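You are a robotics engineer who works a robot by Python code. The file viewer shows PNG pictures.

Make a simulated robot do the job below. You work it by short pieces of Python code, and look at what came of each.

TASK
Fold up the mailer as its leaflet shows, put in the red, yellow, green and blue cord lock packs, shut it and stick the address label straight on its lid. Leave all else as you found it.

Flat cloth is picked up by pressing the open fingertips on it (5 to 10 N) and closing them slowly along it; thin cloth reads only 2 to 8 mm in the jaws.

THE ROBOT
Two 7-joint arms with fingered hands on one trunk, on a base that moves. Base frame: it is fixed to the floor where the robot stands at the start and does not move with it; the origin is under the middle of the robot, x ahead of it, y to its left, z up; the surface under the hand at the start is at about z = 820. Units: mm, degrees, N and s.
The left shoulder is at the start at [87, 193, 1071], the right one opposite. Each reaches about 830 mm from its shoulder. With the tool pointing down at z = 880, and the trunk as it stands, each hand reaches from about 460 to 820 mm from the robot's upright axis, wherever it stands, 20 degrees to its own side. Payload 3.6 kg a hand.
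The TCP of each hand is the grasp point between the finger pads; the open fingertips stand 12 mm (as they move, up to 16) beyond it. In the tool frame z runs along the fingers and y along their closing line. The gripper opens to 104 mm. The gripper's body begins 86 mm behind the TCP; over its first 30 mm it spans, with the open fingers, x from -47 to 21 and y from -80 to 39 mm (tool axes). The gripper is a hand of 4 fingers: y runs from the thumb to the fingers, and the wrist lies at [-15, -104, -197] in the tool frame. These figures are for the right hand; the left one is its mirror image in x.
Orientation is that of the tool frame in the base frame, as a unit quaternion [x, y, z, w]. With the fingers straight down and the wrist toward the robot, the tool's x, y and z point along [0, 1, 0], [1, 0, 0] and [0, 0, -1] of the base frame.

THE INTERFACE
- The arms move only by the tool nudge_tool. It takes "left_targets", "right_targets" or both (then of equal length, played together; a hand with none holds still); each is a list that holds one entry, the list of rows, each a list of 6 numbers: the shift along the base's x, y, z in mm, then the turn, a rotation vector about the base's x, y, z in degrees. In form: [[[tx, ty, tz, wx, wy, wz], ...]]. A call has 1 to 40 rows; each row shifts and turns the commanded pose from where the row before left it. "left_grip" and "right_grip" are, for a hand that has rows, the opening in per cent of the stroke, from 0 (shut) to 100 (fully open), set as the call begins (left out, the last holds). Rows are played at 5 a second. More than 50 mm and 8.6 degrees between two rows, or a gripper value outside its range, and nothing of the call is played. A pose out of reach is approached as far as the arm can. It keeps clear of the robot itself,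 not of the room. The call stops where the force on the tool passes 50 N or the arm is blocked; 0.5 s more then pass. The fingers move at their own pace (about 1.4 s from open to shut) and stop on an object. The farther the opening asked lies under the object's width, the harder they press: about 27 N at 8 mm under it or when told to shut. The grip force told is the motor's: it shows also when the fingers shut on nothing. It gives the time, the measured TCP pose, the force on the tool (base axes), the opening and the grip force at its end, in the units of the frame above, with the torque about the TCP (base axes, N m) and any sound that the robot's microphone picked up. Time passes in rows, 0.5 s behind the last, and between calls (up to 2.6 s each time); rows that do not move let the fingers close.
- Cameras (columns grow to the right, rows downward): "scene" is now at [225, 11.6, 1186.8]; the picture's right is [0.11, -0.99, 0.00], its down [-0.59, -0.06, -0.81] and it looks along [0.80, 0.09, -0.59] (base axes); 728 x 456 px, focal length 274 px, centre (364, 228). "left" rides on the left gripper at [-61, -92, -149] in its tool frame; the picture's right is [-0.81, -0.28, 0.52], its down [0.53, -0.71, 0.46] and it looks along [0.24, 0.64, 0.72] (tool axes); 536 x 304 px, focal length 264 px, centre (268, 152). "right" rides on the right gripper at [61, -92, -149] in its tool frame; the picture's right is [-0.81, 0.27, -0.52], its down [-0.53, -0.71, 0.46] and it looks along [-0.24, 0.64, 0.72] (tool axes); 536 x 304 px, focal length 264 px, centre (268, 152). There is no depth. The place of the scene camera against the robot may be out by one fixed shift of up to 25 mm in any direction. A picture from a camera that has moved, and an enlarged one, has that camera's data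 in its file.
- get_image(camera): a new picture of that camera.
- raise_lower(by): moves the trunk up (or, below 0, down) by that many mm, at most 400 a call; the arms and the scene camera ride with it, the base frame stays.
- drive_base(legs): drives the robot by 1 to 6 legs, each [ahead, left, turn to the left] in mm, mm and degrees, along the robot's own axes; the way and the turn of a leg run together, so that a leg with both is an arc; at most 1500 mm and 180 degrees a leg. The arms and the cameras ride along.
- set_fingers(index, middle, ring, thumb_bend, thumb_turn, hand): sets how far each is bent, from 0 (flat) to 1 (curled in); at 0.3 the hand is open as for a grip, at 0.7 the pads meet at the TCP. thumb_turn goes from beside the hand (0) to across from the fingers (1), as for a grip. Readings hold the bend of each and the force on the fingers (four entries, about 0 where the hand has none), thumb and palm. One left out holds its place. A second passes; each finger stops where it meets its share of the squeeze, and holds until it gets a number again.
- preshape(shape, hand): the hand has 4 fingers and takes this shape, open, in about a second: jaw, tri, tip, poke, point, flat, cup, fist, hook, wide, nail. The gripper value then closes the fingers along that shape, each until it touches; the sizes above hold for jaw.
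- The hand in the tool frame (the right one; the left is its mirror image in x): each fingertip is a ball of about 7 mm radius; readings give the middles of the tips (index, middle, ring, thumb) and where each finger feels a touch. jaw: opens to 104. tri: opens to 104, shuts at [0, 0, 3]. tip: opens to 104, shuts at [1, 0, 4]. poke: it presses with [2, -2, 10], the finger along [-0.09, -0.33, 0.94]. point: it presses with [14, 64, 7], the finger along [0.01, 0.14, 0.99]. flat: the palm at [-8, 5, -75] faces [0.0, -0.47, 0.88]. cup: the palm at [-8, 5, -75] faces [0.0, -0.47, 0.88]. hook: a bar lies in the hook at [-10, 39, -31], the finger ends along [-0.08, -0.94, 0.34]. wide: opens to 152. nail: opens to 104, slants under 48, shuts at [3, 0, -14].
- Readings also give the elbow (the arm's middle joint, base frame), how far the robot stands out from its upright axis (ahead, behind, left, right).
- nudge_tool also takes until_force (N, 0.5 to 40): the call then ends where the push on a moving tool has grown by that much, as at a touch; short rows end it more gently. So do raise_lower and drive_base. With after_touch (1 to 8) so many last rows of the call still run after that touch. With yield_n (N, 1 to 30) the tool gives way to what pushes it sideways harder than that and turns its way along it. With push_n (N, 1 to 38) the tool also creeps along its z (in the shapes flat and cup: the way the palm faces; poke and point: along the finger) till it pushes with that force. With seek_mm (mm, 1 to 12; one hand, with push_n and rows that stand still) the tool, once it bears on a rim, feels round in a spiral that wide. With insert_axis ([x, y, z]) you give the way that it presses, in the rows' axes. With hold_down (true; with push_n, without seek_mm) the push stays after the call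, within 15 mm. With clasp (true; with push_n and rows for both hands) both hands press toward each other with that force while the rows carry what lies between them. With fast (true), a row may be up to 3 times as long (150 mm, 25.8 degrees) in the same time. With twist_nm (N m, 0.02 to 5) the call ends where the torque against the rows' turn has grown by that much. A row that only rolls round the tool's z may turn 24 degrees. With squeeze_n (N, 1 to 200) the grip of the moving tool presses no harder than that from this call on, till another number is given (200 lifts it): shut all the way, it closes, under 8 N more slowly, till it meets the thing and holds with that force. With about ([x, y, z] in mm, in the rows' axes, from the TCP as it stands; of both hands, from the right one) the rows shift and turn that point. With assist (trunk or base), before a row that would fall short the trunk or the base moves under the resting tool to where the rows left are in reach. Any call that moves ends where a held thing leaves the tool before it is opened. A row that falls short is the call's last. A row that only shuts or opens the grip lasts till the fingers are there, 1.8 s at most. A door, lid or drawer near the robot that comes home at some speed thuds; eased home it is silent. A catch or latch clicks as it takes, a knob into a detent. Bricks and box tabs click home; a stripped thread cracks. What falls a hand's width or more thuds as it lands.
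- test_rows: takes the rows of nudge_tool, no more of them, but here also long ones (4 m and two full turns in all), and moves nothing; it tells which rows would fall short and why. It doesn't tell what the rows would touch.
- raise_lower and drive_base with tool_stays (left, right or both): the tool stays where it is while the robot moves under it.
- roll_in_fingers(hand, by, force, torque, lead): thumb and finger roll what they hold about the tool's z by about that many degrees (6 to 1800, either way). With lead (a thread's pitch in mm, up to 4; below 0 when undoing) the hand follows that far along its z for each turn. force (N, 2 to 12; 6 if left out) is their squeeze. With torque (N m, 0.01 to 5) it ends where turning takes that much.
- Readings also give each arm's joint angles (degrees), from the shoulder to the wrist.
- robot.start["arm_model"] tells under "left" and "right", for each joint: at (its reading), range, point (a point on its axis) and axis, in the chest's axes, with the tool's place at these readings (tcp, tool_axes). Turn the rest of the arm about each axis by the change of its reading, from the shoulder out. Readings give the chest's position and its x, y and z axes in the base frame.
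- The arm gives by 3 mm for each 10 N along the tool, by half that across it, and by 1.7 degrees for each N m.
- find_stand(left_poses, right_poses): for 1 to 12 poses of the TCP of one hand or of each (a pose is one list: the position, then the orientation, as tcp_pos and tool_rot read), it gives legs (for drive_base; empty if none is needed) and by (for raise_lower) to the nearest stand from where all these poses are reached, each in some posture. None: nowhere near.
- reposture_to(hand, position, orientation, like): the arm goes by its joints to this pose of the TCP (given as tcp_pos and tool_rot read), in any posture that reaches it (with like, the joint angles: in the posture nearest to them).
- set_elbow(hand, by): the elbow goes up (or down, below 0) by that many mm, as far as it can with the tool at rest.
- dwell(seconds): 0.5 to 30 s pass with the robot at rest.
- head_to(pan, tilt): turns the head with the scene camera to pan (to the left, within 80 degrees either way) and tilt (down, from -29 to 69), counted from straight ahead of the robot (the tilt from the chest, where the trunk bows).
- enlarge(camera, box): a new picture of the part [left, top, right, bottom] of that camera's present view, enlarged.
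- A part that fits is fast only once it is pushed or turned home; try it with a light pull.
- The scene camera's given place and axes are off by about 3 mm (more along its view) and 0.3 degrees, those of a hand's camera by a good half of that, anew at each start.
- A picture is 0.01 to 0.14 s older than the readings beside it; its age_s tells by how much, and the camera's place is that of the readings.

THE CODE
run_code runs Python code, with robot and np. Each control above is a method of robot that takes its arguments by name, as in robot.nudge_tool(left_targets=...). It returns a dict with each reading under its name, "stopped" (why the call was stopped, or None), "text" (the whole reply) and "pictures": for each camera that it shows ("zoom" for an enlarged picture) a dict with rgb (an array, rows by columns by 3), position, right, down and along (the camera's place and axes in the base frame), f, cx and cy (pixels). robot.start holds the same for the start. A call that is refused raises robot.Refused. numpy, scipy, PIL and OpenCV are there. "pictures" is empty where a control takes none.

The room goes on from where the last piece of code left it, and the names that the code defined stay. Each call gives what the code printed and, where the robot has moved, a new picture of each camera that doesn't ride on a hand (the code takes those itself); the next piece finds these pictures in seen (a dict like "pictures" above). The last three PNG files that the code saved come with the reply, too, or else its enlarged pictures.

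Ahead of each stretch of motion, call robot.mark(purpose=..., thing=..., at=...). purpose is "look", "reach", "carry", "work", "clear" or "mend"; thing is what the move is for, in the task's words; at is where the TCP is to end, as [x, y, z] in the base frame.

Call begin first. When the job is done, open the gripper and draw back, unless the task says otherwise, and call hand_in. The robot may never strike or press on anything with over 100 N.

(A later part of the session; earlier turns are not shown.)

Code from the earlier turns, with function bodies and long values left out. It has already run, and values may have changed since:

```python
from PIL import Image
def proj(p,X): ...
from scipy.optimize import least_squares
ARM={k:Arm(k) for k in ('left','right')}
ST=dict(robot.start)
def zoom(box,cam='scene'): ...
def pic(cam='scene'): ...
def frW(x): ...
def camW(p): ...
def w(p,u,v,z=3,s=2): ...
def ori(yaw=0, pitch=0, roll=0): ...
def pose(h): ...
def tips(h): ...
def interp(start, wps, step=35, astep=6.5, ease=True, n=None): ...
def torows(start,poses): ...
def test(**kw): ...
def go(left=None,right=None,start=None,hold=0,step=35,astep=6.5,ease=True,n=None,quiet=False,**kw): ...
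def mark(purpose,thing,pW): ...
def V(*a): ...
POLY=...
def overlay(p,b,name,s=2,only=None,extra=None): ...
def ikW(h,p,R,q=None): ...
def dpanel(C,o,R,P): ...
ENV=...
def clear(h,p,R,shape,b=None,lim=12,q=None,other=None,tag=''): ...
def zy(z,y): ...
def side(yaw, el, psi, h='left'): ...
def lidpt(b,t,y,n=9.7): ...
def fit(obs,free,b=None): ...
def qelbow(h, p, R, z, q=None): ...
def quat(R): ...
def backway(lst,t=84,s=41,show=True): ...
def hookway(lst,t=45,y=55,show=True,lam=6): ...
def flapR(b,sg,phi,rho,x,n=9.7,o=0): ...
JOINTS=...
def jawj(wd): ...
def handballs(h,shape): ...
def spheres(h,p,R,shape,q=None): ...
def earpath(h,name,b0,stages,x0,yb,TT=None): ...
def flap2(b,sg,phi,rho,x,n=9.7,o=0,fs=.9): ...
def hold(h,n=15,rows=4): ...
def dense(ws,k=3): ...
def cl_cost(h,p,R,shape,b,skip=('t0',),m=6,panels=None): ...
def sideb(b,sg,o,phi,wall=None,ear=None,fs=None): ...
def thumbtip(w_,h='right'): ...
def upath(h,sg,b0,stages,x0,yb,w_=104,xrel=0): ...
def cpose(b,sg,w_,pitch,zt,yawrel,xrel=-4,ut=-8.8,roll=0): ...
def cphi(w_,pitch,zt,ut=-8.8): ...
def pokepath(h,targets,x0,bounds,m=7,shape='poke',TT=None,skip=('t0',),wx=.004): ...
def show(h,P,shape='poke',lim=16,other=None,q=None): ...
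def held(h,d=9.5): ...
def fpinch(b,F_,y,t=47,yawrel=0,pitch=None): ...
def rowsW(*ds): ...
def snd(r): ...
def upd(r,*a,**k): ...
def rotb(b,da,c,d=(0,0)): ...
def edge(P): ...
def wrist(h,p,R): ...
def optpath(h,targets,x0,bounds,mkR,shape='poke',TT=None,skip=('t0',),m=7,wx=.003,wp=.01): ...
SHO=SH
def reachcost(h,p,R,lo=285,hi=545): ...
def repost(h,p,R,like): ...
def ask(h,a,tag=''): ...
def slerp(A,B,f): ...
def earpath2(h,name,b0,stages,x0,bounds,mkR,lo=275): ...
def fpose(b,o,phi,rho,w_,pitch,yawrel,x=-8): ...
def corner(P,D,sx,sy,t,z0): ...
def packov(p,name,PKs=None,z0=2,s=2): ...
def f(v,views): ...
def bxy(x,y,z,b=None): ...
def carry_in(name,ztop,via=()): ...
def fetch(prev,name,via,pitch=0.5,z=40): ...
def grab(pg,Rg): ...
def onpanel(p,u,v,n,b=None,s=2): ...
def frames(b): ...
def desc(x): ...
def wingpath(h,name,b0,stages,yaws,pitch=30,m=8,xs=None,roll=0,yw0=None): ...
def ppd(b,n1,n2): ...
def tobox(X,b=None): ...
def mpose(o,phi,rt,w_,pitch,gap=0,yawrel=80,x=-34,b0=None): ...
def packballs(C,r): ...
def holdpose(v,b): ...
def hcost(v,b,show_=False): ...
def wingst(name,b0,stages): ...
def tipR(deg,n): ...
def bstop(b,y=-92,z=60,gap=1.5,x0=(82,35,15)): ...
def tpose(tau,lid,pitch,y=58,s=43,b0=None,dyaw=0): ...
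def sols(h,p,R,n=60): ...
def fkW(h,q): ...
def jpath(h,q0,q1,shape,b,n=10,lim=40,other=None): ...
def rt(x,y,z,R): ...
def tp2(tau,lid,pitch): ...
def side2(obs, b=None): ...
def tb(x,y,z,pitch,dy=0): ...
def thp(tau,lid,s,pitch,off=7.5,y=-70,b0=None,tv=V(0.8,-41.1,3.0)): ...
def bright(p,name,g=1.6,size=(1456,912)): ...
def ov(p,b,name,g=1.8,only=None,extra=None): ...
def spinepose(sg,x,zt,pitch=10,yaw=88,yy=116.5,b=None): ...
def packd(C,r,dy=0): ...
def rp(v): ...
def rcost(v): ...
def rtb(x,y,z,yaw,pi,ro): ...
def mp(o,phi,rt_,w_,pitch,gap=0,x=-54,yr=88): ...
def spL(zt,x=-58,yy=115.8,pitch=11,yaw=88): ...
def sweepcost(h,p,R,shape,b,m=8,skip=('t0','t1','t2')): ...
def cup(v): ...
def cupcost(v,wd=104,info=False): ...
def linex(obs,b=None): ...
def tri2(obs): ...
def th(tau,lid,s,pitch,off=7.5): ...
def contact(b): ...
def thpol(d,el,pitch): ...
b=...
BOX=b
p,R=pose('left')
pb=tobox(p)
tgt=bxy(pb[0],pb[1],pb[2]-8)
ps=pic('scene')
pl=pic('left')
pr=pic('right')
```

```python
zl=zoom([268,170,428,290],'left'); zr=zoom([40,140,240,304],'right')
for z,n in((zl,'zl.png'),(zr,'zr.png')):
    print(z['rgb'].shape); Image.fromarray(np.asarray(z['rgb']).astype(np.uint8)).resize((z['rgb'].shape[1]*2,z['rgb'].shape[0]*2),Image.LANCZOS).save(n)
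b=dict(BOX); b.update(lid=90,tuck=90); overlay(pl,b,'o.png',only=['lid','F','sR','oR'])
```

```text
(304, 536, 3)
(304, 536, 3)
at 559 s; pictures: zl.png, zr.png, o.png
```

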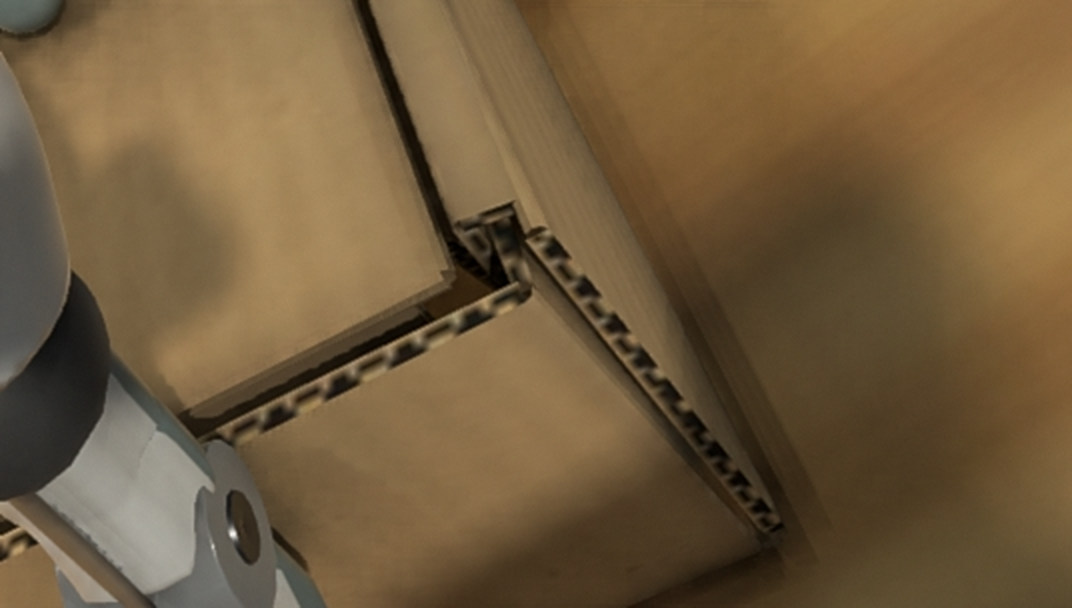

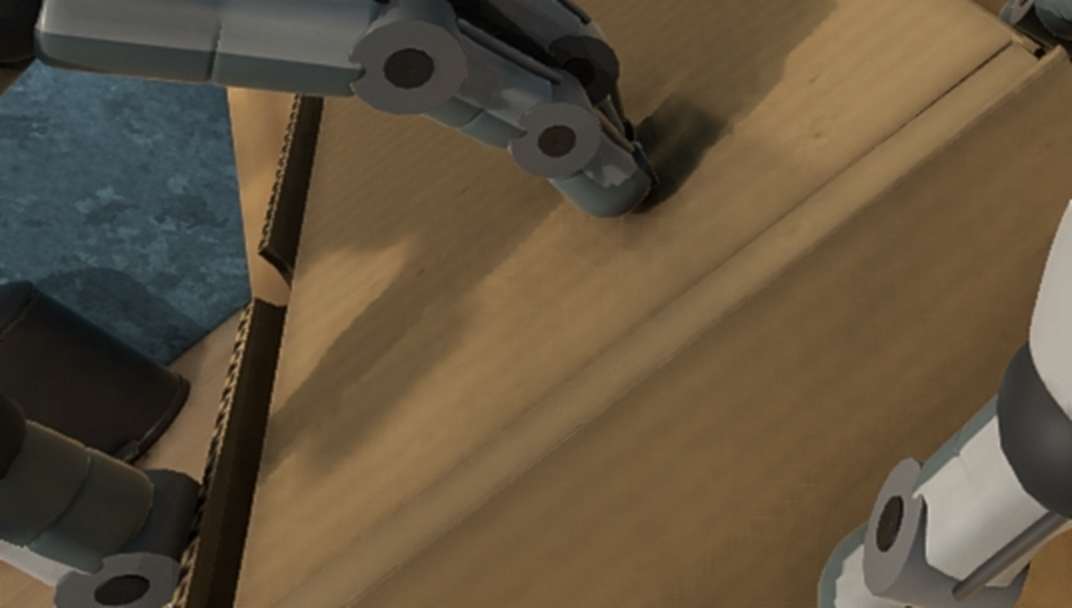

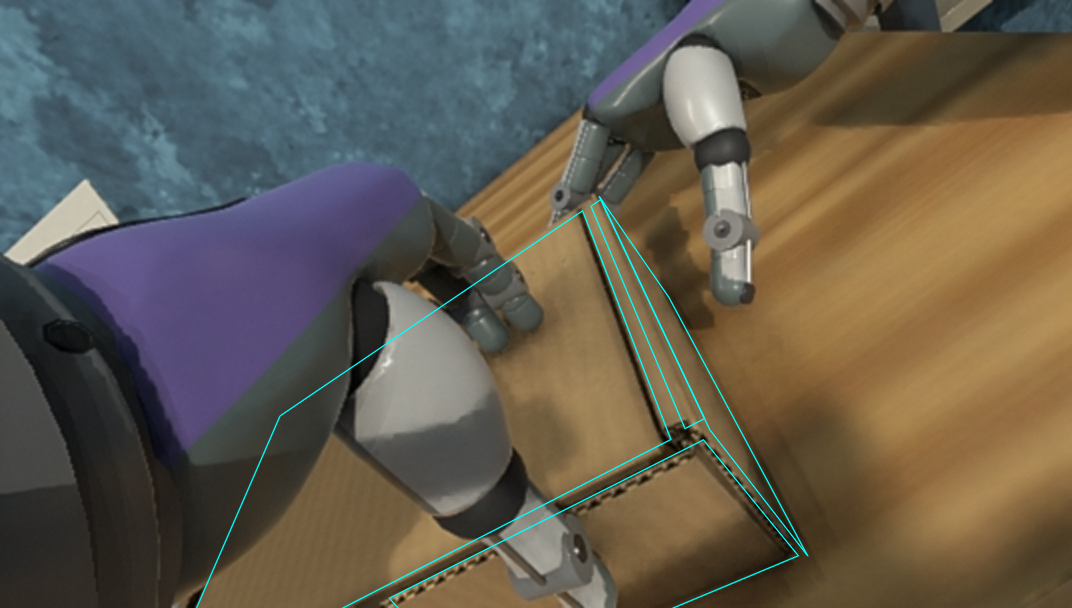

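```python
p,R=pose('left'); pb=tobox(p)
tgt=bxy(pb[0],pb[1],pb[2]-7)
mark('work','mailer lid',tgt)
r=go(left=[(tgt,R)],n=5,ease=False,until_force=7)
for h in ('left',):
    print(h,[np.round(tobox(t),1).tolist() for t in tips(h)], np.round(tobox(pose(h)[0]),1))
zl=zoom([268,170,428,290],'left'); zr=zoom([40,140,240,304],'right')
for z,n in((zl,'zl.png'),(zr,'zr.png')):
    Image.fromarray(np.asarray(z['rgb']).astype(np.uint8)).resize((z['rgb'].shape[1]*2,z['rgb'].shape[0]*2),Image.LANCZOS).save(n)
```

```text
t 560.9 stopped: stopped in row 5 (left hand): the force on the tool changed by as much as was asked; the commanded pose now lies on the row's line, as far along as the tool got {'left_touch': [None, [9.0, 41.3, 11.5], None, None], "left joints allow a turn about the tool's z of": [60.0, -90.0], 'stopped in row 5 (left hand)': "the force on the tool changed by as much as was asked; the commanded pose now lies on the row's line, as far along as the tool got"}
  left p [-94.3  70.9  73.9] ypr [-13.4  18.3   0.1] F [-0.3  1.   1.6] w 84.7 ff [0.0, 2.2, 0.1, 0.1, 0.1, 0.1] q [137, 13, -105, 119, 39, -82, 104]
     tips [[-57.6, 55.6, 83.0], [-52.0, 72.4, 82.6], [-50.0, 88.1, 86.7], [-147.7, 87.9, 54.4]]
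left [[3.1, -79.4, 83.0], [4.1, -61.6, 82.6], [2.0, -46.0, 86.7], [-92.3, -71.6, 54.4]] [-36.3 -74.1  73.9]
at 561 s; pictures: scene, zl.png, zr.png
```

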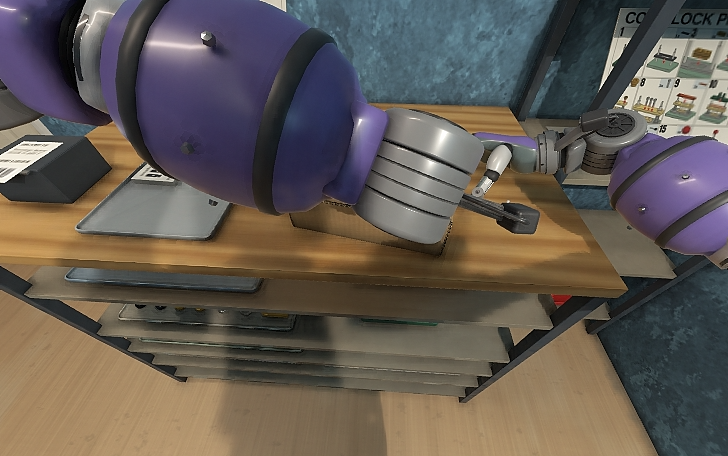

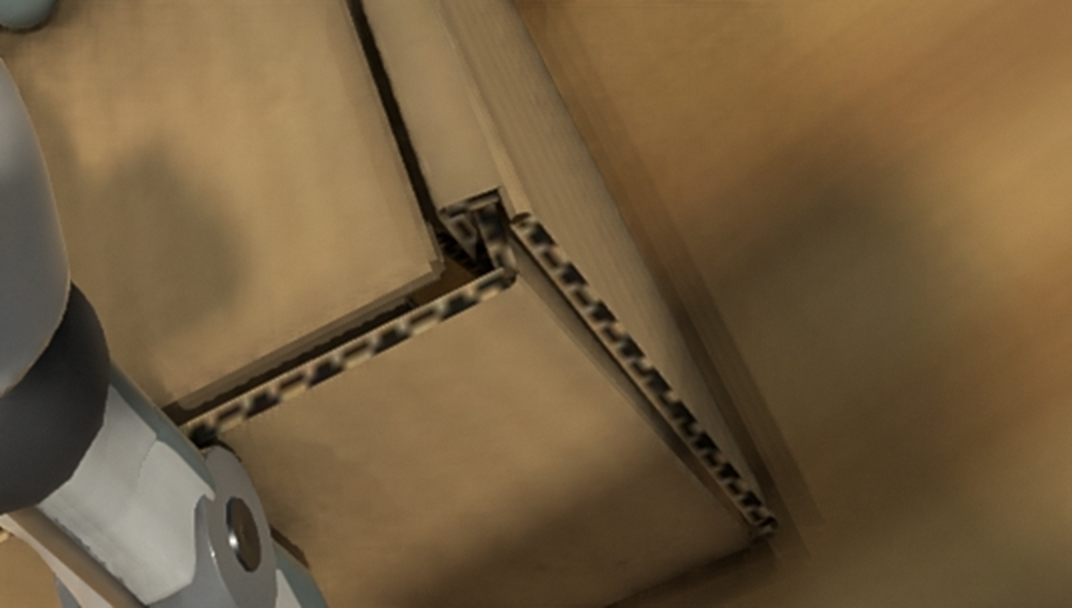

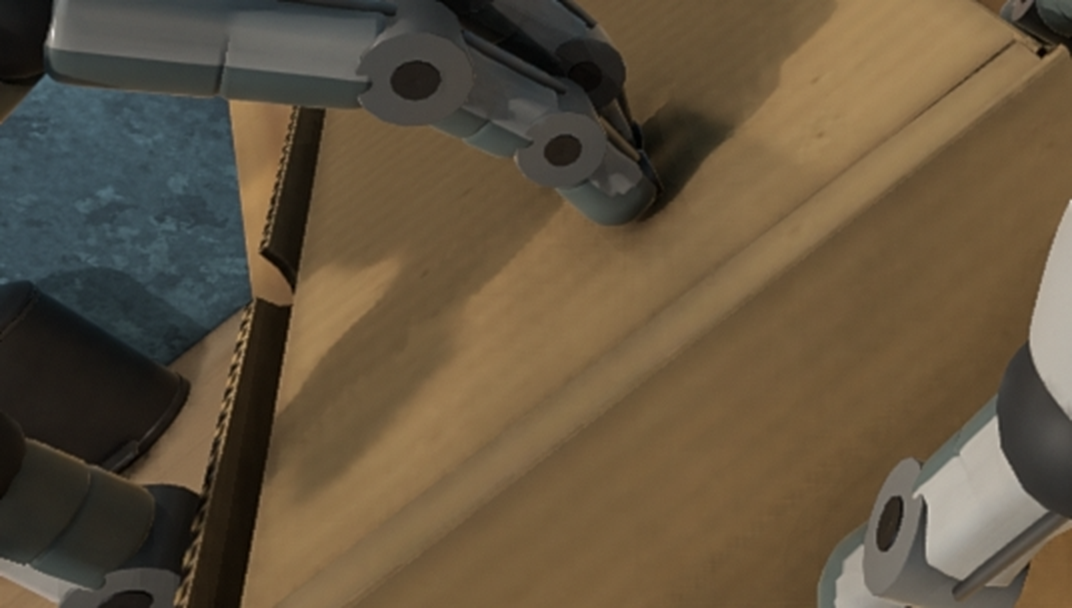

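```python
c=camW(pic('scene')); print(c['position'])
d=V(-10,740,74)-c['position']; print(np.degrees(np.arctan2(d[1],d[0])), np.degrees(np.arctan2(-d[2],np.hypot(d[0],d[1]))))
robot.mark(purpose='look',thing='address label',at=[round(float(x),1) for x in frW(pose('left')[0])])
r=upd(robot.head_to(pan=32,tilt=36))
ps=pic('scene'); bright(ps,'s.png',1.2)
```

```text
[-393.2  156.1  342.1]
56.722077109289316 21.001210684890182
at 565 s; pictures: scene, s.png
```

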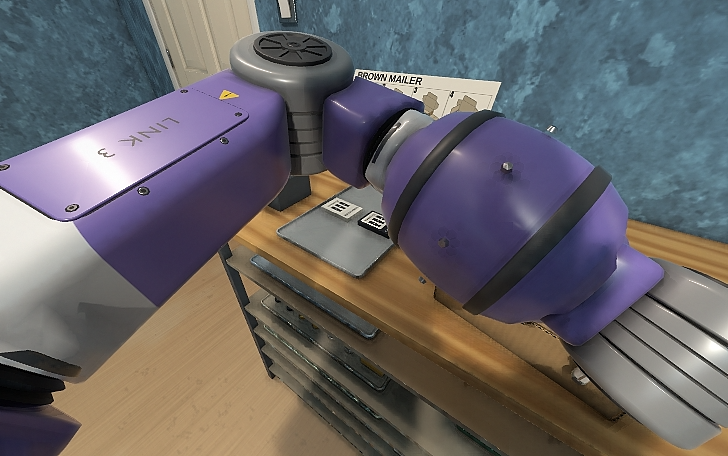

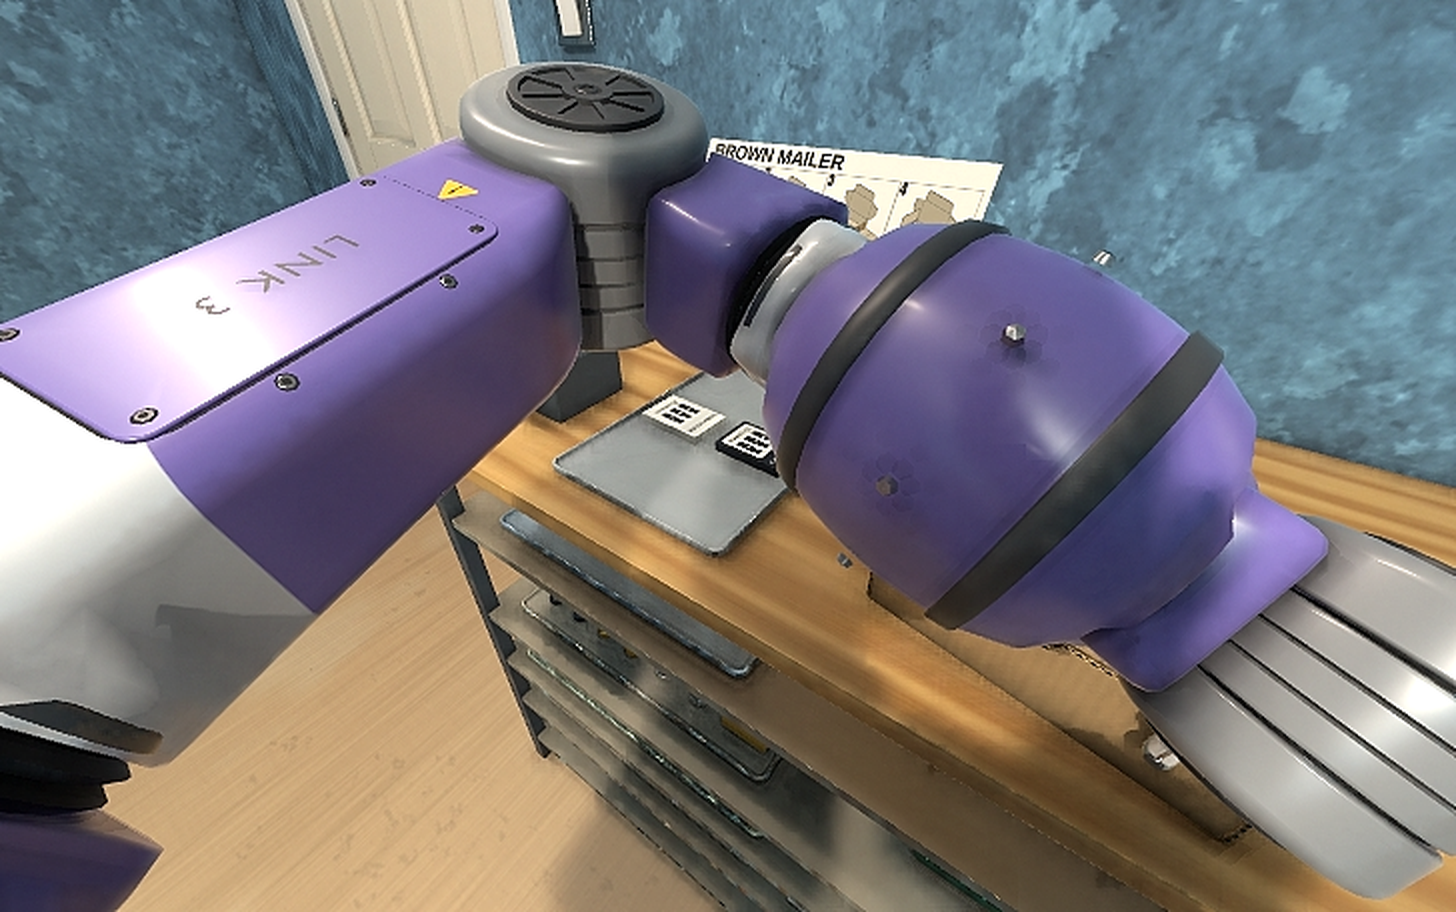

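```python
zr=zoom([60,70,150,121],'right')
Image.fromarray(np.clip(np.asarray(zr['rgb'])*1.4,0,255).astype(np.uint8)).resize((1072,608),Image.LANCZOS).save('zr.png')
print(ENV)
```

```text
{'table': ((0, 0, -30), (578, 1130, 0), -4.35, (-207.3, -213.7, 0)), 'post': ((0, -36, -800), (35, 0, 340), -4.35, (90, -259, 0)), 'rack': ((0, -700, -800), (330, -30, 340), -4.35, (90, -259, 0)), 'leaflet': ((0, 0, 0), (180, 450, 300), -4.35, (225, 322, 0)), 'tray': ((0, 0, 0), (315, 225, 9), -4.35, (-102, 392, 0))}
at 567 s; pictures: zr.png
```

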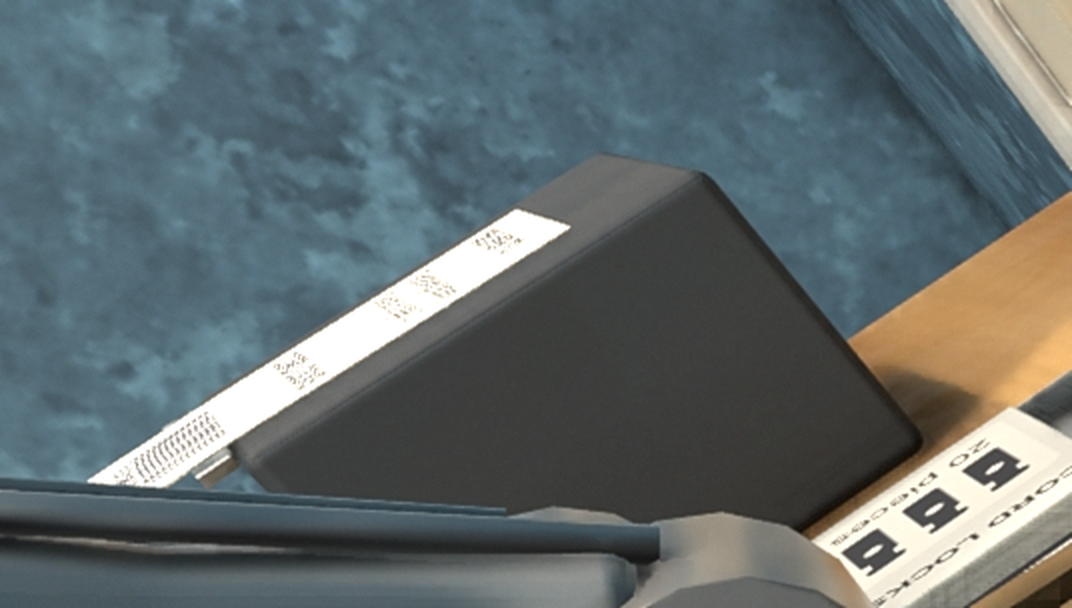

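```python
BOX.update(lid=91,tuck=88,wL=90,wR=90,F=86.5)
ENV['disp']=((0,0,0),(135,105,74),-4.35,(-22,688,0))
p,R=pose('left')
wps=[(p+V(-4,0,50),R),(V(-110,250,160),ori(-6,32,0)),(V(-125,520,135),ori(2,55,0)),(V(-125,735,100),ori(-2,72,0))]
test(left=wps)
q=None
for pp,RR in interp(pose('left'),wps,n=12,ease=False)+[(V(-38,741,74),ori(-4,75,0))]:
    q=clear('left',pp,RR,60,BOX,lim=40,q=q); print('     elbow',np.round(ikW('left',pp,RR,q)[2][3]),'wrist',np.round(ikW('left',pp,RR,q)[2][5]))
```

```text
left hand would fall short: row 7, 8, 9, 10, 11, 12, 13, 14, 15, 16, 17, 18, 19, 20, 21, 22, 23 (row 7: joint 4 at its end (1 is at the shoulder); short by 11.0 mm and 1.0 degrees; another posture of the arm reaches the last pose; with assist the robot looks for a place from which the rows are in reach)
left fingertips at the last pose, as now bent (base frame): [[430.0, 147.0, 955.0], [434.0, 163.0, 956.0], [433.0, 181.0, 957.0], [399.0, 163.0, 862.0]]
 l p [-99, 81, 126] q [143, 15, -100, 121, 46, -83, 101]  t3/F:28 t3/lid:28 t3/tuck:31
     elbow [-216.  413.  337.] wrist [-255.  132.  278.]
 l p [-103, 140, 138] q [145, 25, -102, 132, 41, -86, 104]  t3/F:39
     elbow [-231.  465.  342.] wrist [-272.  186.  277.]
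 l p [-107, 199, 150] q [147, 36, -105, 141, 36, -88, 104]  
     elbow [-257.  520.  340.] wrist [-288.  239.  275.]
 l p [-110, 258, 159] q [146, 47, -103, 142, 36, -85, 97] IKERR 25 
     elbow [-286.  568.  316.] wrist [-276.  280.  286.]
 l p [-114, 317, 154] q [135, 63, -93, 142, 31, -76, 83] IKERR 48 
     elbow [-340.  624.  249.] wrist [-262.  347.  278.]
 l p [-117, 377, 148] q [107, 85, -75, 142, 17, -49, 79] IKERR 54 
     elbow [-454.  669.  230.] wrist [-273.  443.  236.]
 l p [-120, 437, 143] q [93, 100, -76, 142, -22, -38, 109] IKERR 40 
     elbow [-522.  673.  273.] wrist [-308.  498.  188.]
 l p [-124, 497, 137] q [92, 107, -84, 142, -42, -44, 125] IKERR 14 
     elbow [-557.  669.  285.] wrist [-337.  524.  166.]
 l p [-125, 557, 129] q [94, 111, -91, 136, -58, -44, 140]  
     elbow [-580.  664.  288.] wrist [-348.  567.  145.]
 l p [-125, 616, 119] q [97, 111, -98, 123, -80, -46, 162]  
     elbow [-584.  664.  282.] wrist [-348.  630.  117.]
 l p [-125, 676, 110] q [115, 110, -114, 112, -90, -47, 170] IKERR 16 
     elbow [-589.  665.  248.] wrist [-346.  673.   91.]
 l p [-125, 735, 100] q [129, 108, -129, 103, -92, -51, 170] IKERR 44 
     elbow [-579.  666.  222.] wrist [-340.  698.   61.]
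 l p [-38, 741, 74] q [1, 90, -7, 86, -81, -60, 170] IKERR 53 t3/disp:20 th/table:27 t1/disp:29 t0/disp:29 t3/table:30 t2/disp:31 flange/table:35
     elbow [-521.  665.  170.] wrist [-275.  741.   36.]
at 569 s; pictures: scene
```

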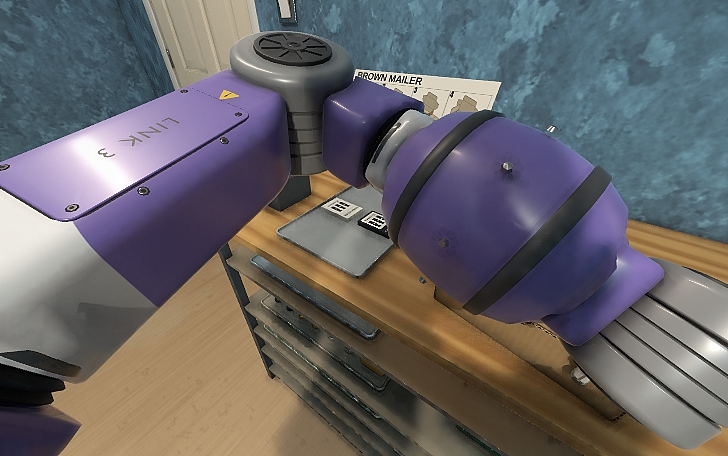

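```python
print(SHO, ARM['left'].rng.tolist(), ST['trunk travel left (down, up)'], ST['stands out'])
G=(V(-38,741,74),ori(-4,75,0)); PL=tb(-46,-19.6,95,65)
for nm,P in (('grasp',G),('place',PL)):
    print(nm, 'wrist',np.round(wrist('left',*P)) if 'wrist' in globals() else '')
    for q,e,m in sols('left',*P,n=50)[::3]: print('  ',np.round(q).astype(int).tolist(),np.round(e),round(m))
```

```text
{'left': array([-512.9,  360. ,  247.1]), 'right': array([-518.3,  -25.2,  247.1])} [[-66.0, 170.0], [-23.0, 147.0], [-147.0, 147.0], [2.0, 144.0], [-164.0, 164.0], [-115.0, 115.0], [-172.0, 172.0]] [-296.0, 240.0] [673.0, 285.0, 301.0, 487.0]
grasp wrist [-254.  771.   25.]
   [53, 28, 53, 67, 111, -59, -91] [-410.  528.    1.] 51
   [66, 22, 70, 67, 88, -74, -88] [-354.  500.   13.] 41
   [39, 40, 35, 67, 144, -46, -104] [-466.  574.   21.] 20
   [34, 46, 27, 67, 162, -42, -114] [-483.  594.   39.] 2
   [27, 58, 12, 67, -162, -42, -135] [-499.  630.   85.] 2
   [26, 61, 8, 67, -155, -43, -139] [-500.  636.   96.] 9
   [25, 67, -2, 67, 41, 47, 33] [-497.  649.  123.] 65
   [107, 25, 119, 67, 23, -108, -111] [-253.  511.  152.] 7
   [44, 80, -41, 67, -111, -59, -158] [-474.  665.  180.] 14
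   [107, 82, -119, 67, 84, 69, 20] [-447.  666.  213.] 28
   [-58, 145, -42, 67, -9, -111, -130] [-266.  553.  215.] 2
   [127, 79, -145, 67, 91, 73, 19] [-432.  664.  225.] 2
   [-42, 106, 14, 67, -80, -80, -160] [-409.  658.  241.] 12
place wrist [-300.  199.   84.]
   [32, 1, -36, 129, -44, -32, 34] [-499.  347.  -66.] 15
   [27, -8, -31, 129, -32, -25, 15] [-529.  302.  -61.] 15
   [48, 17, -52, 129, 127, 50, -122] [-419.  429.  -45.] 15
   [20, -21, -24, 129, -1, -20, -25] [-560.  239.  -38.] 2
   [20, -21, -24, 129, -1, -20, -25] [-560.  239.  -38.] 2
   [69, 27, -72, 129, 128, 69, -105] [-338.  477.   12.] 15
   [96, 29, -98, 129, -46, -88, 91] [-261.  485.  104.] 15
at 569 s; pictures: none, as the robot has not moved
```

```python
p,R=pose('left')
cands={
'a':[(p+V(2,0,48),R),(V(-60,190,135),ori(-10,42,0)),(V(-45,380,115),ori(-4,64,0)),(V(-80,600,105),ori(-2,72,0)),(V(-125,735,92),ori(-4,74,0))],
'b':[(p+V(2,0,48),R),(V(-50,150,135),ori(-14,50,0)),(V(-35,330,115),ori(-4,70,0)),(V(-60,560,105),ori(10,74,0)),(V(-125,735,92),ori(-4,74,0))],
'c':[(p+V(2,0,48),R),(V(-30,200,135),ori(0,40,0)),(V(-10,420,115),ori(15,60,0)),(V(-70,620,105),ori(15,72,0)),(V(-125,735,92),ori(-4,74,0))],
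}
for k,wps in cands.items():
    print(k); r=test(left=wps)
print(r.keys())
```

```text
a
every row is in reach
left fingertips at the last pose, as now bent (base frame): [[428.0, 147.0, 948.0], [432.0, 164.0, 949.0], [432.0, 181.0, 950.0], [400.0, 164.0, 854.0]]
b
every row is in reach
left fingertips at the last pose, as now bent (base frame): [[428.0, 146.0, 948.0], [432.0, 163.0, 949.0], [432.0, 180.0, 950.0], [401.0, 163.0, 854.0]]
c
every row is in reach
left fingertips at the last pose, as now bent (base frame): [[428.0, 147.0, 948.0], [432.0, 163.0, 949.0], [432.0, 181.0, 950.0], [400.0, 164.0, 853.0]]
dict_keys(['stopped', 'text', 'every row is in reach', 'left fingertips at the last pose, as now bent (base frame)', 'pictures'])
at 572 s; pictures: scene
```

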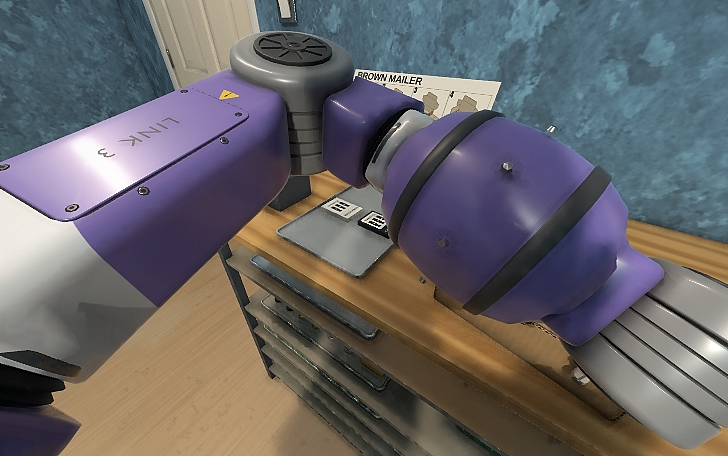

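```python
wps=cands['a']
q=None
for pp,RR in interp(pose('left'),wps,n=14,ease=False):
    q=clear('left',pp,RR,95,BOX,lim=40,q=q)
full=wps+[G,(V(-135,741,105),ori(-4,74,0)),(V(-90,600,120),ori(-4,72,0)),(V(-60,380,125),ori(-8,68,0)),tb(-46,-19.6,125,65),PL]
r=robot.test_rows(left_targets=[torows(pose('left'),full)]); print(r['text'])
print(JOINTS.keys())
```

```text
l p [-91, 75, 122] q [142, 15, -100, 119, 45, -82, 100]  t3/F:19 t3/lid:21 t3/tuck:23 th/F:39
 l p [-78, 123, 128] q [142, 23, -106, 129, 31, -84, 106]  t3/F:15 t3/lid:17 t3/tuck:19 th/F:34 th/lid:38 th/tuck:39
 l p [-65, 172, 133] q [142, 31, -112, 135, 15, -86, 109]  t3/F:14 t3/lid:14 t3/tuck:17 th/F:29 th/lid:33 th/tuck:34
 l p [-57, 223, 132] q [140, 40, -119, 139, 0, -86, 111]  t3/F:8 t3/lid:8 t3/tuck:10 th/F:22 th/lid:27 th/tuck:28 t3/iL:30 t3/sL:31 t3/wL:31 t3/eFL:37 t3/oL:38
 l p [-53, 275, 126] q [139, 50, -126, 141, -15, -84, 113]  t3/oL:1 t3/F:4 t3/eFL:4 t3/sL:4 t3/iL:9 t3/lid:14 t3/wL:16 th/F:17 t3/tuck:19 th/oL:19 th/eFL:20 th/sL:22 th/iL:24 th/lid:27 th/tuck:30 th/wL:33
 l p [-49, 327, 121] q [137, 59, -132, 139, -30, -80, 116]  
 l p [-45, 379, 115] q [135, 67, -136, 135, -44, -77, 122]  
 l p [-53, 430, 113] q [138, 78, -139, 133, -53, -68, 127]  
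 l p [-61, 482, 110] q [140, 88, -141, 128, -63, -60, 135]  
 l p [-69, 534, 108] q [141, 96, -141, 122, -74, -53, 145]  t3/tray:40
 l p [-78, 586, 106] q [141, 101, -140, 115, -85, -50, 158]  t3/tray:37
 l p [-92, 636, 102] q [114, 100, -118, 108, -90, -57, 170] IKERR 4 
 l p [-108, 685, 97] q [115, 102, -120, 105, -90, -59, 170] IKERR 27 t3/table:36 th/table:40
 l p [-125, 735, 92] q [125, 105, -129, 101, -91, -58, 170] IKERR 50 t3/table:32
every row is in reach
left fingertips at the last pose, as now bent (base frame): [[371.0, -465.0, 948.0], [378.0, -449.0, 949.0], [382.0, -432.0, 951.0], [334.0, -437.0, 860.0]]
dict_keys(['poke'])
at 574 s; pictures: scene
```

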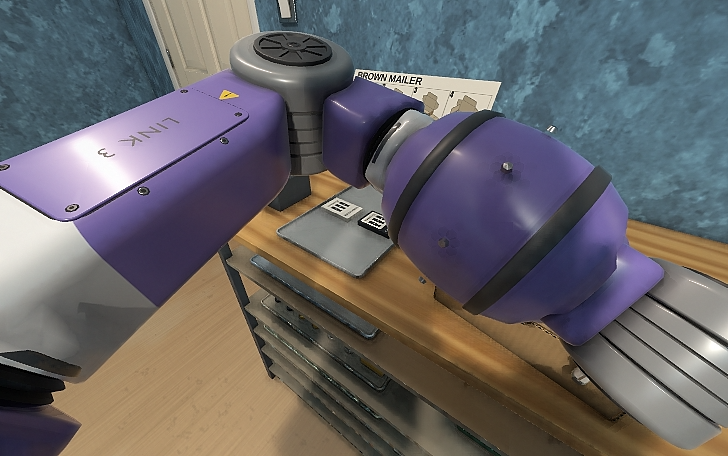

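```python
p,R=pose('left')
wps=[(p+V(2,0,55),R),(V(-55,190,152),ori(-10,42,0)),(V(-35,380,132),ori(-4,64,0)),(V(-80,600,110),ori(-2,72,0)),(V(-130,738,92),ori(-4,74,0))]
r=test(left=wps)
if 'every row' in r['text']:
    mark('reach','address label',wps[-1][0])
    r=go(left=wps,step=38)
    ps=pic('scene'); pl=pic('left'); pr=pic('right')
    bright(ps,'s.png',1.2); bright(pl,'l.png',1.1,(1072,608)); bright(pr,'r.png',1.2,(1072,608))
```

```text
every row is in reach
left fingertips at the last pose, as now bent (base frame): [[424.0, 150.0, 948.0], [428.0, 167.0, 949.0], [428.0, 184.0, 950.0], [396.0, 167.0, 853.0]]
t 582.6 stopped: None {"left joints allow a turn about the tool's z of": [260.0, -210.0]}
  left p [-128.9  738.7   88.2] ypr [-3.8 73.7  0.1] F [-0.5  0.6 -0.7] w 84.4 ff [0.1, 0.0, 0.0, 0.1, 0.0, 0.1] q [10, 44, 43, 84, -13, 40, 69]
     tips [[-114.5, 731.3, 125.6], [-113.0, 748.5, 125.2], [-115.4, 764.8, 127.7], [-144.3, 744.0, 31.1]]
at 583 s; pictures: scene, s.png, l.png, r.png
```

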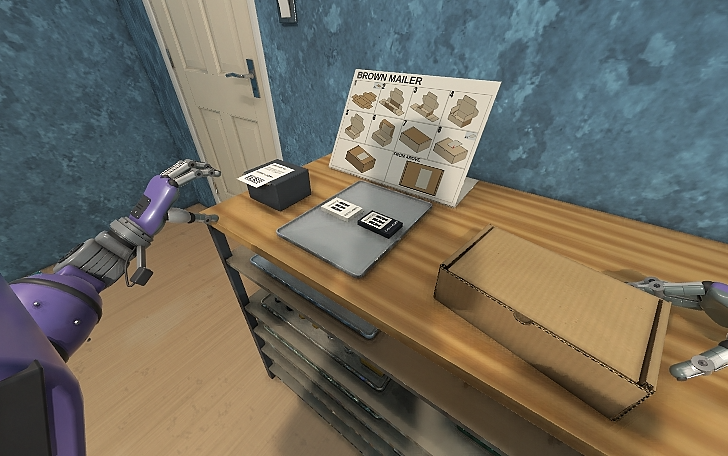

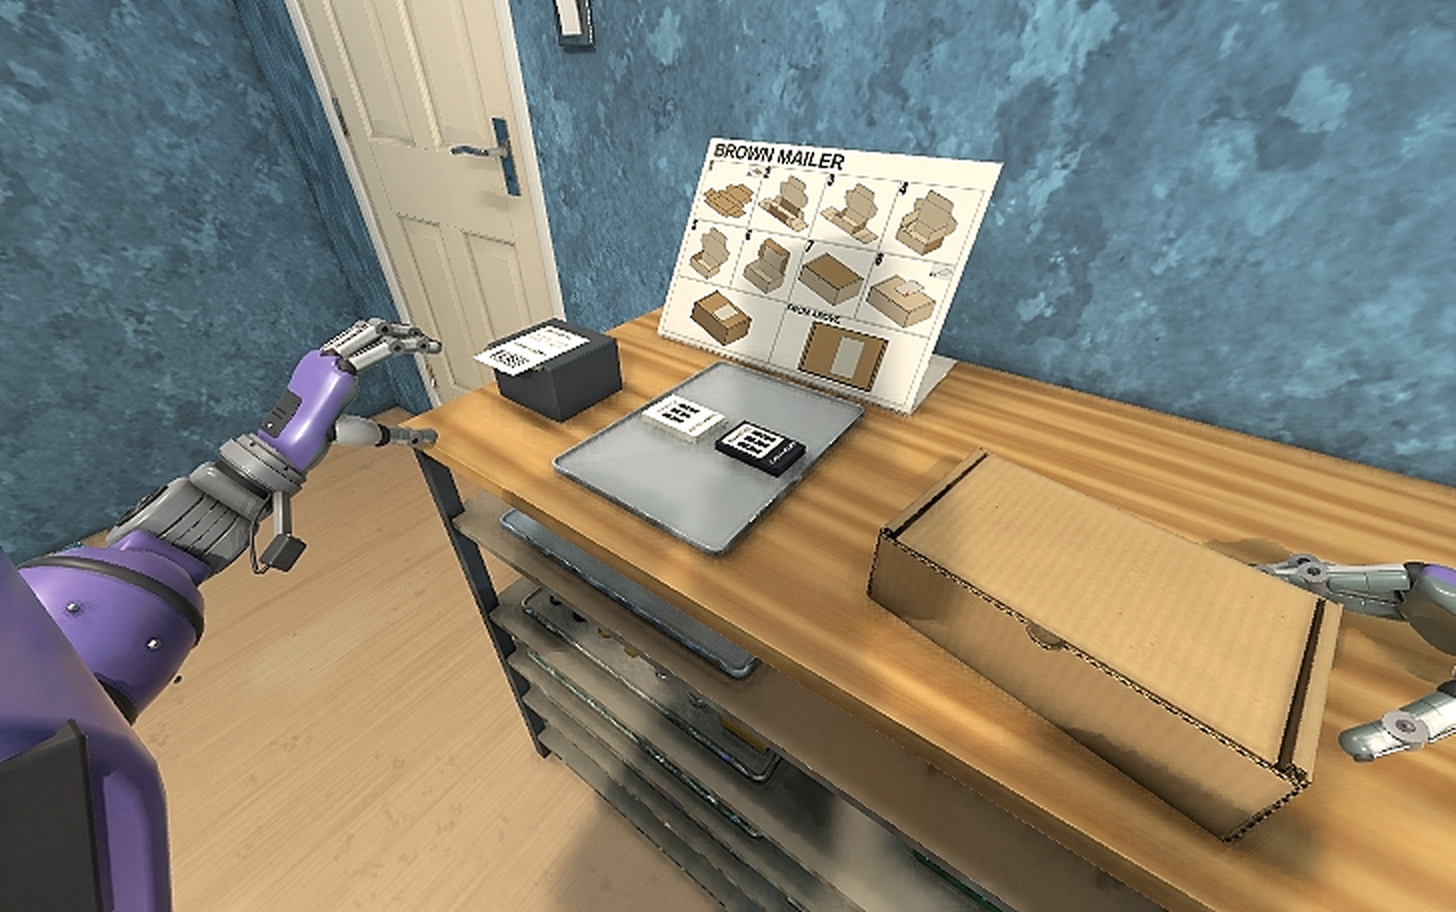

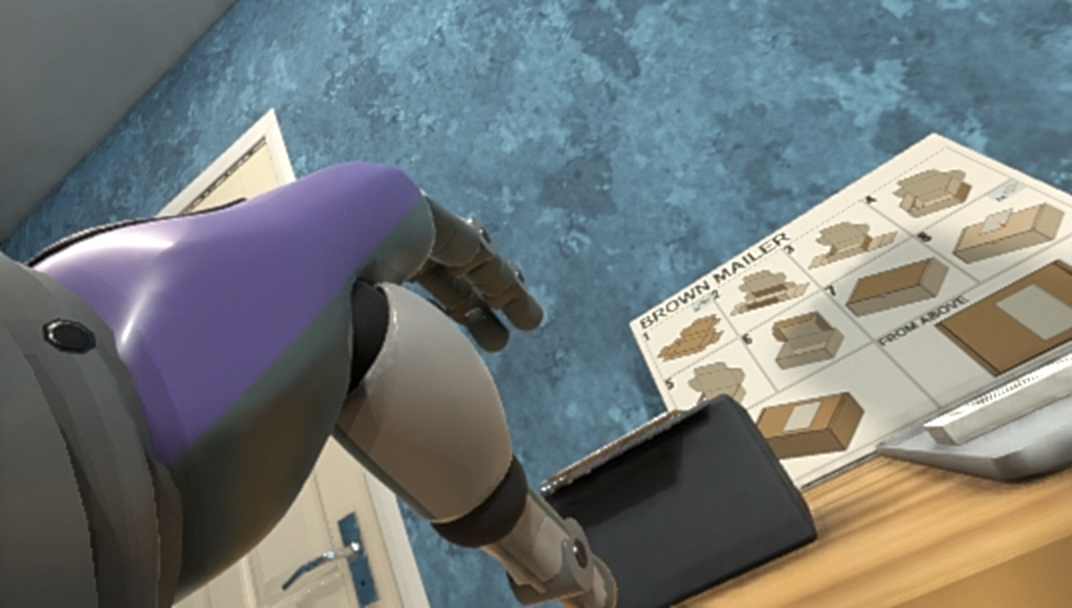

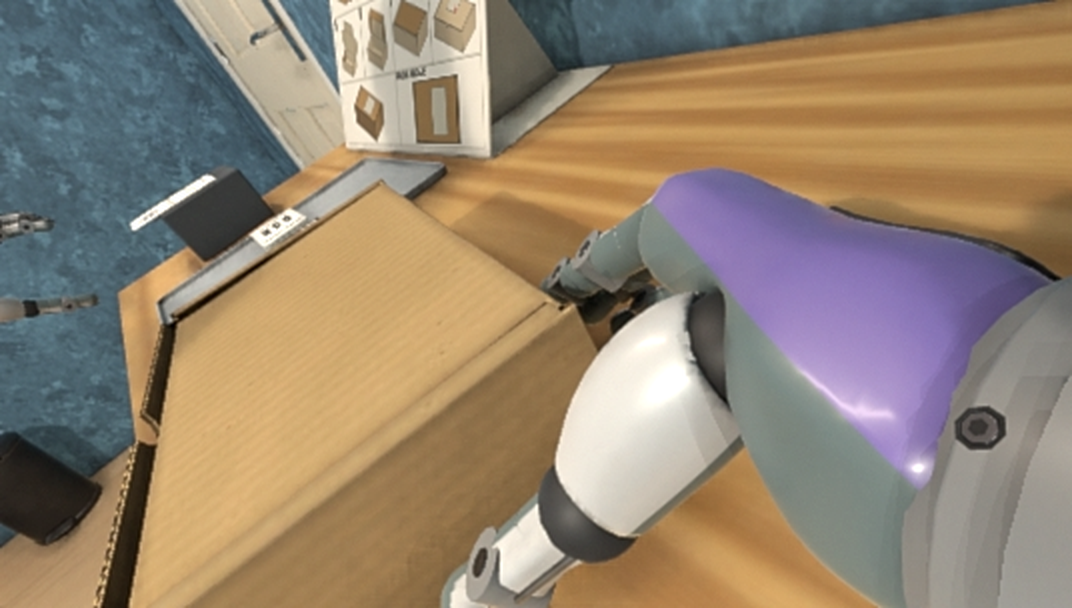

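```python
def sv(z,n,g=1.0): Image.fromarray(np.clip(np.asarray(z['rgb'])*g,0,255).astype(np.uint8)).resize((z['rgb'].shape[1]*2,z['rgb'].shape[0]*2),Image.LANCZOS).save(n)
zs=zoom([205,146,326,222],'scene'); zr=zoom([50,78,140,129],'right'); zl=zoom([250,180,410,271],'left')
sv(zs,'zs.png',0.9); sv(zr,'zr.png',0.9); sv(zl,'zl.png',1.6)
```

```text
at 585 s; pictures: zs.png, zr.png, zl.png
```

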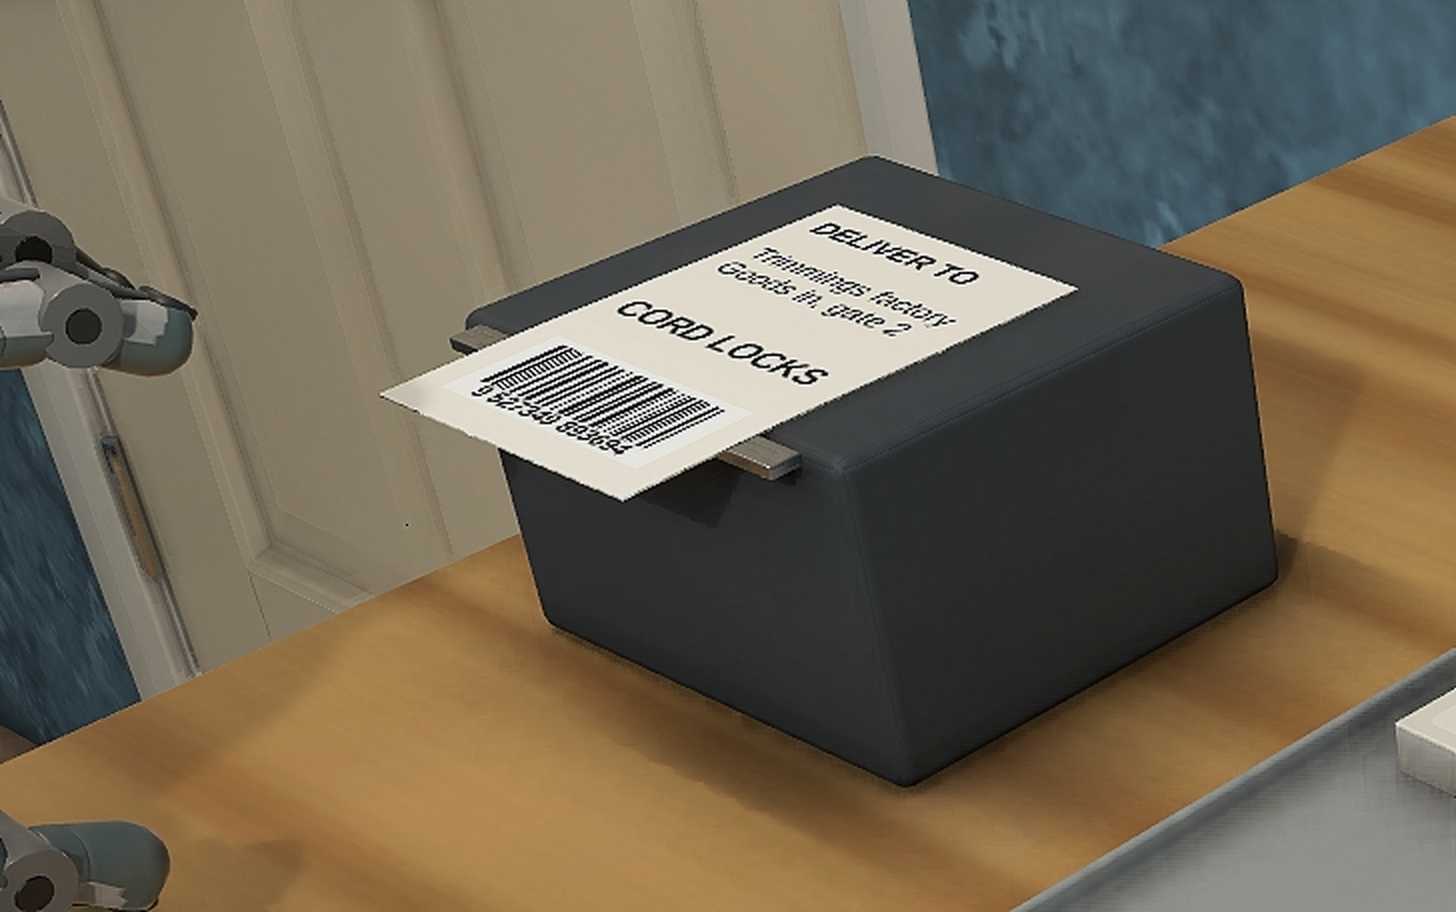

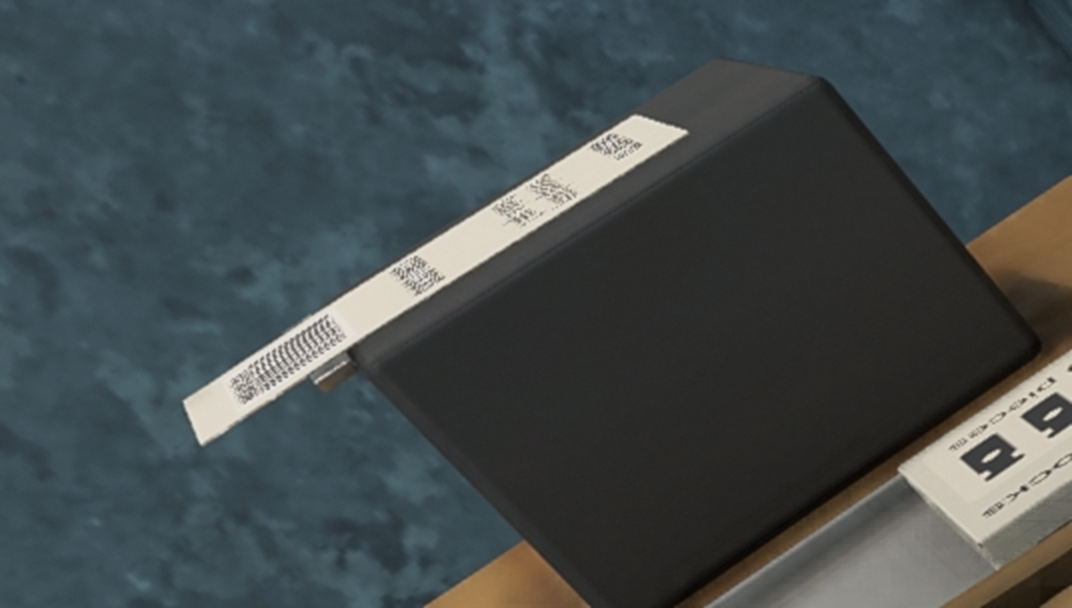

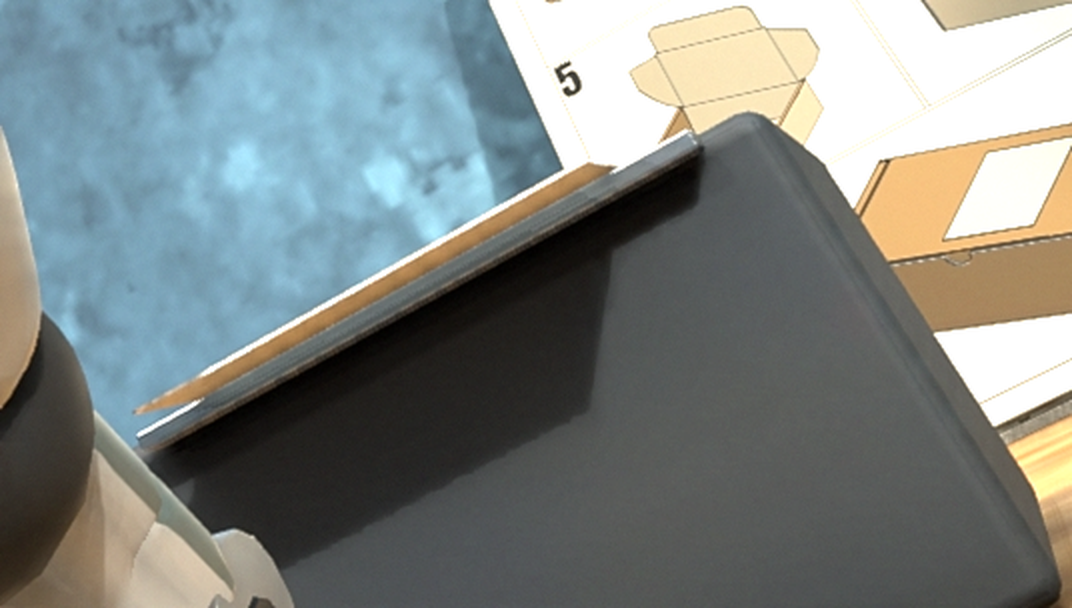

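```python
def tri3(obs):
    Cs=[camW(o[0]) for o in obs]
    def f(X): return np.concatenate([(proj(c,X)-[o[1]/2,o[2]/2])*np.linalg.norm(X-c['position'])/c['f'] for o,c in zip(obs,Cs)])
    s=least_squares(f,V(0,700,74)); return s.x,np.round(np.hypot(s.fun[::2],s.fun[1::2]),1)
LAB={}
for n,obs in dict(NL=[(zs,379,395),(zr,182,401),(zl,134,412)],NR=[(zs,624,500),(zr,201,446),(zl,588,162)],FL=[(zs,838,205),(zr,636,114)],FR=[(zs,1077,289),(zr,688,131)],barR=[(zs,770,469),(zl,689,130)],barL=[(zs,451,336),(zl,137,435)]).items():
    X,e=tri3(obs); LAB[n]=X; print(n,np.round(X,1),e, 'scene only z=74',np.round(w(zs,obs[0][1],obs[0][2],74),1))
for n,obs in dict(NL=[(zs,379,395),(zl,134,412)],NR=[(zs,624,500),(zl,588,162)]).items(): print(n,tri3(obs))
print('tips in scene zoom',[np.round(proj(camW(zs),t)*2).tolist() for t in tips('left')])
print(np.round(w(zs,908,787,0),1),np.round(w(zs,550,625,0),1),np.round(w(zs,1278,578,0),1))
```

```text
NL [-44.9 779.7  74.9] [0.8 1.8 3.2] scene only z=74 [-44.7 780.   74. ]
NR [-50.3 704.   74.5] [0.8 1.9 3.2] scene only z=74 [-50.2 703.6  74. ]
FL [ 69.9 772.   74. ] [0.3 0.2] scene only z=74 [ 70.4 772.5  74. ]
FR [ 63.9 696.   74.1] [0.1 0.1] scene only z=74 [ 64.5 696.4  74. ]
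barR [-28.  689.9  76.1] [2.2 2.2] scene only z=74 [-27.2 689.7  74. ]
barL [-20.9 788.8  76.2] [1.8 2.1] scene only z=74 [-19.1 790.2  74. ]
NL (array([-46.3, 778.7,  76.1]), array([1.7, 2. ]))
NR (array([-51. , 703.6,  75.9]), array([1.9, 1.9]))
tips in scene zoom [[137.0, 338.0], [82.0, 315.0], [6.0, 286.0], [112.0, 868.0]]
[-17.9 681.2   0. ] [-10.6 797.    0. ] [ 88.9 673.2   0. ]
at 585 s; pictures: none, as the robot has not moved
```

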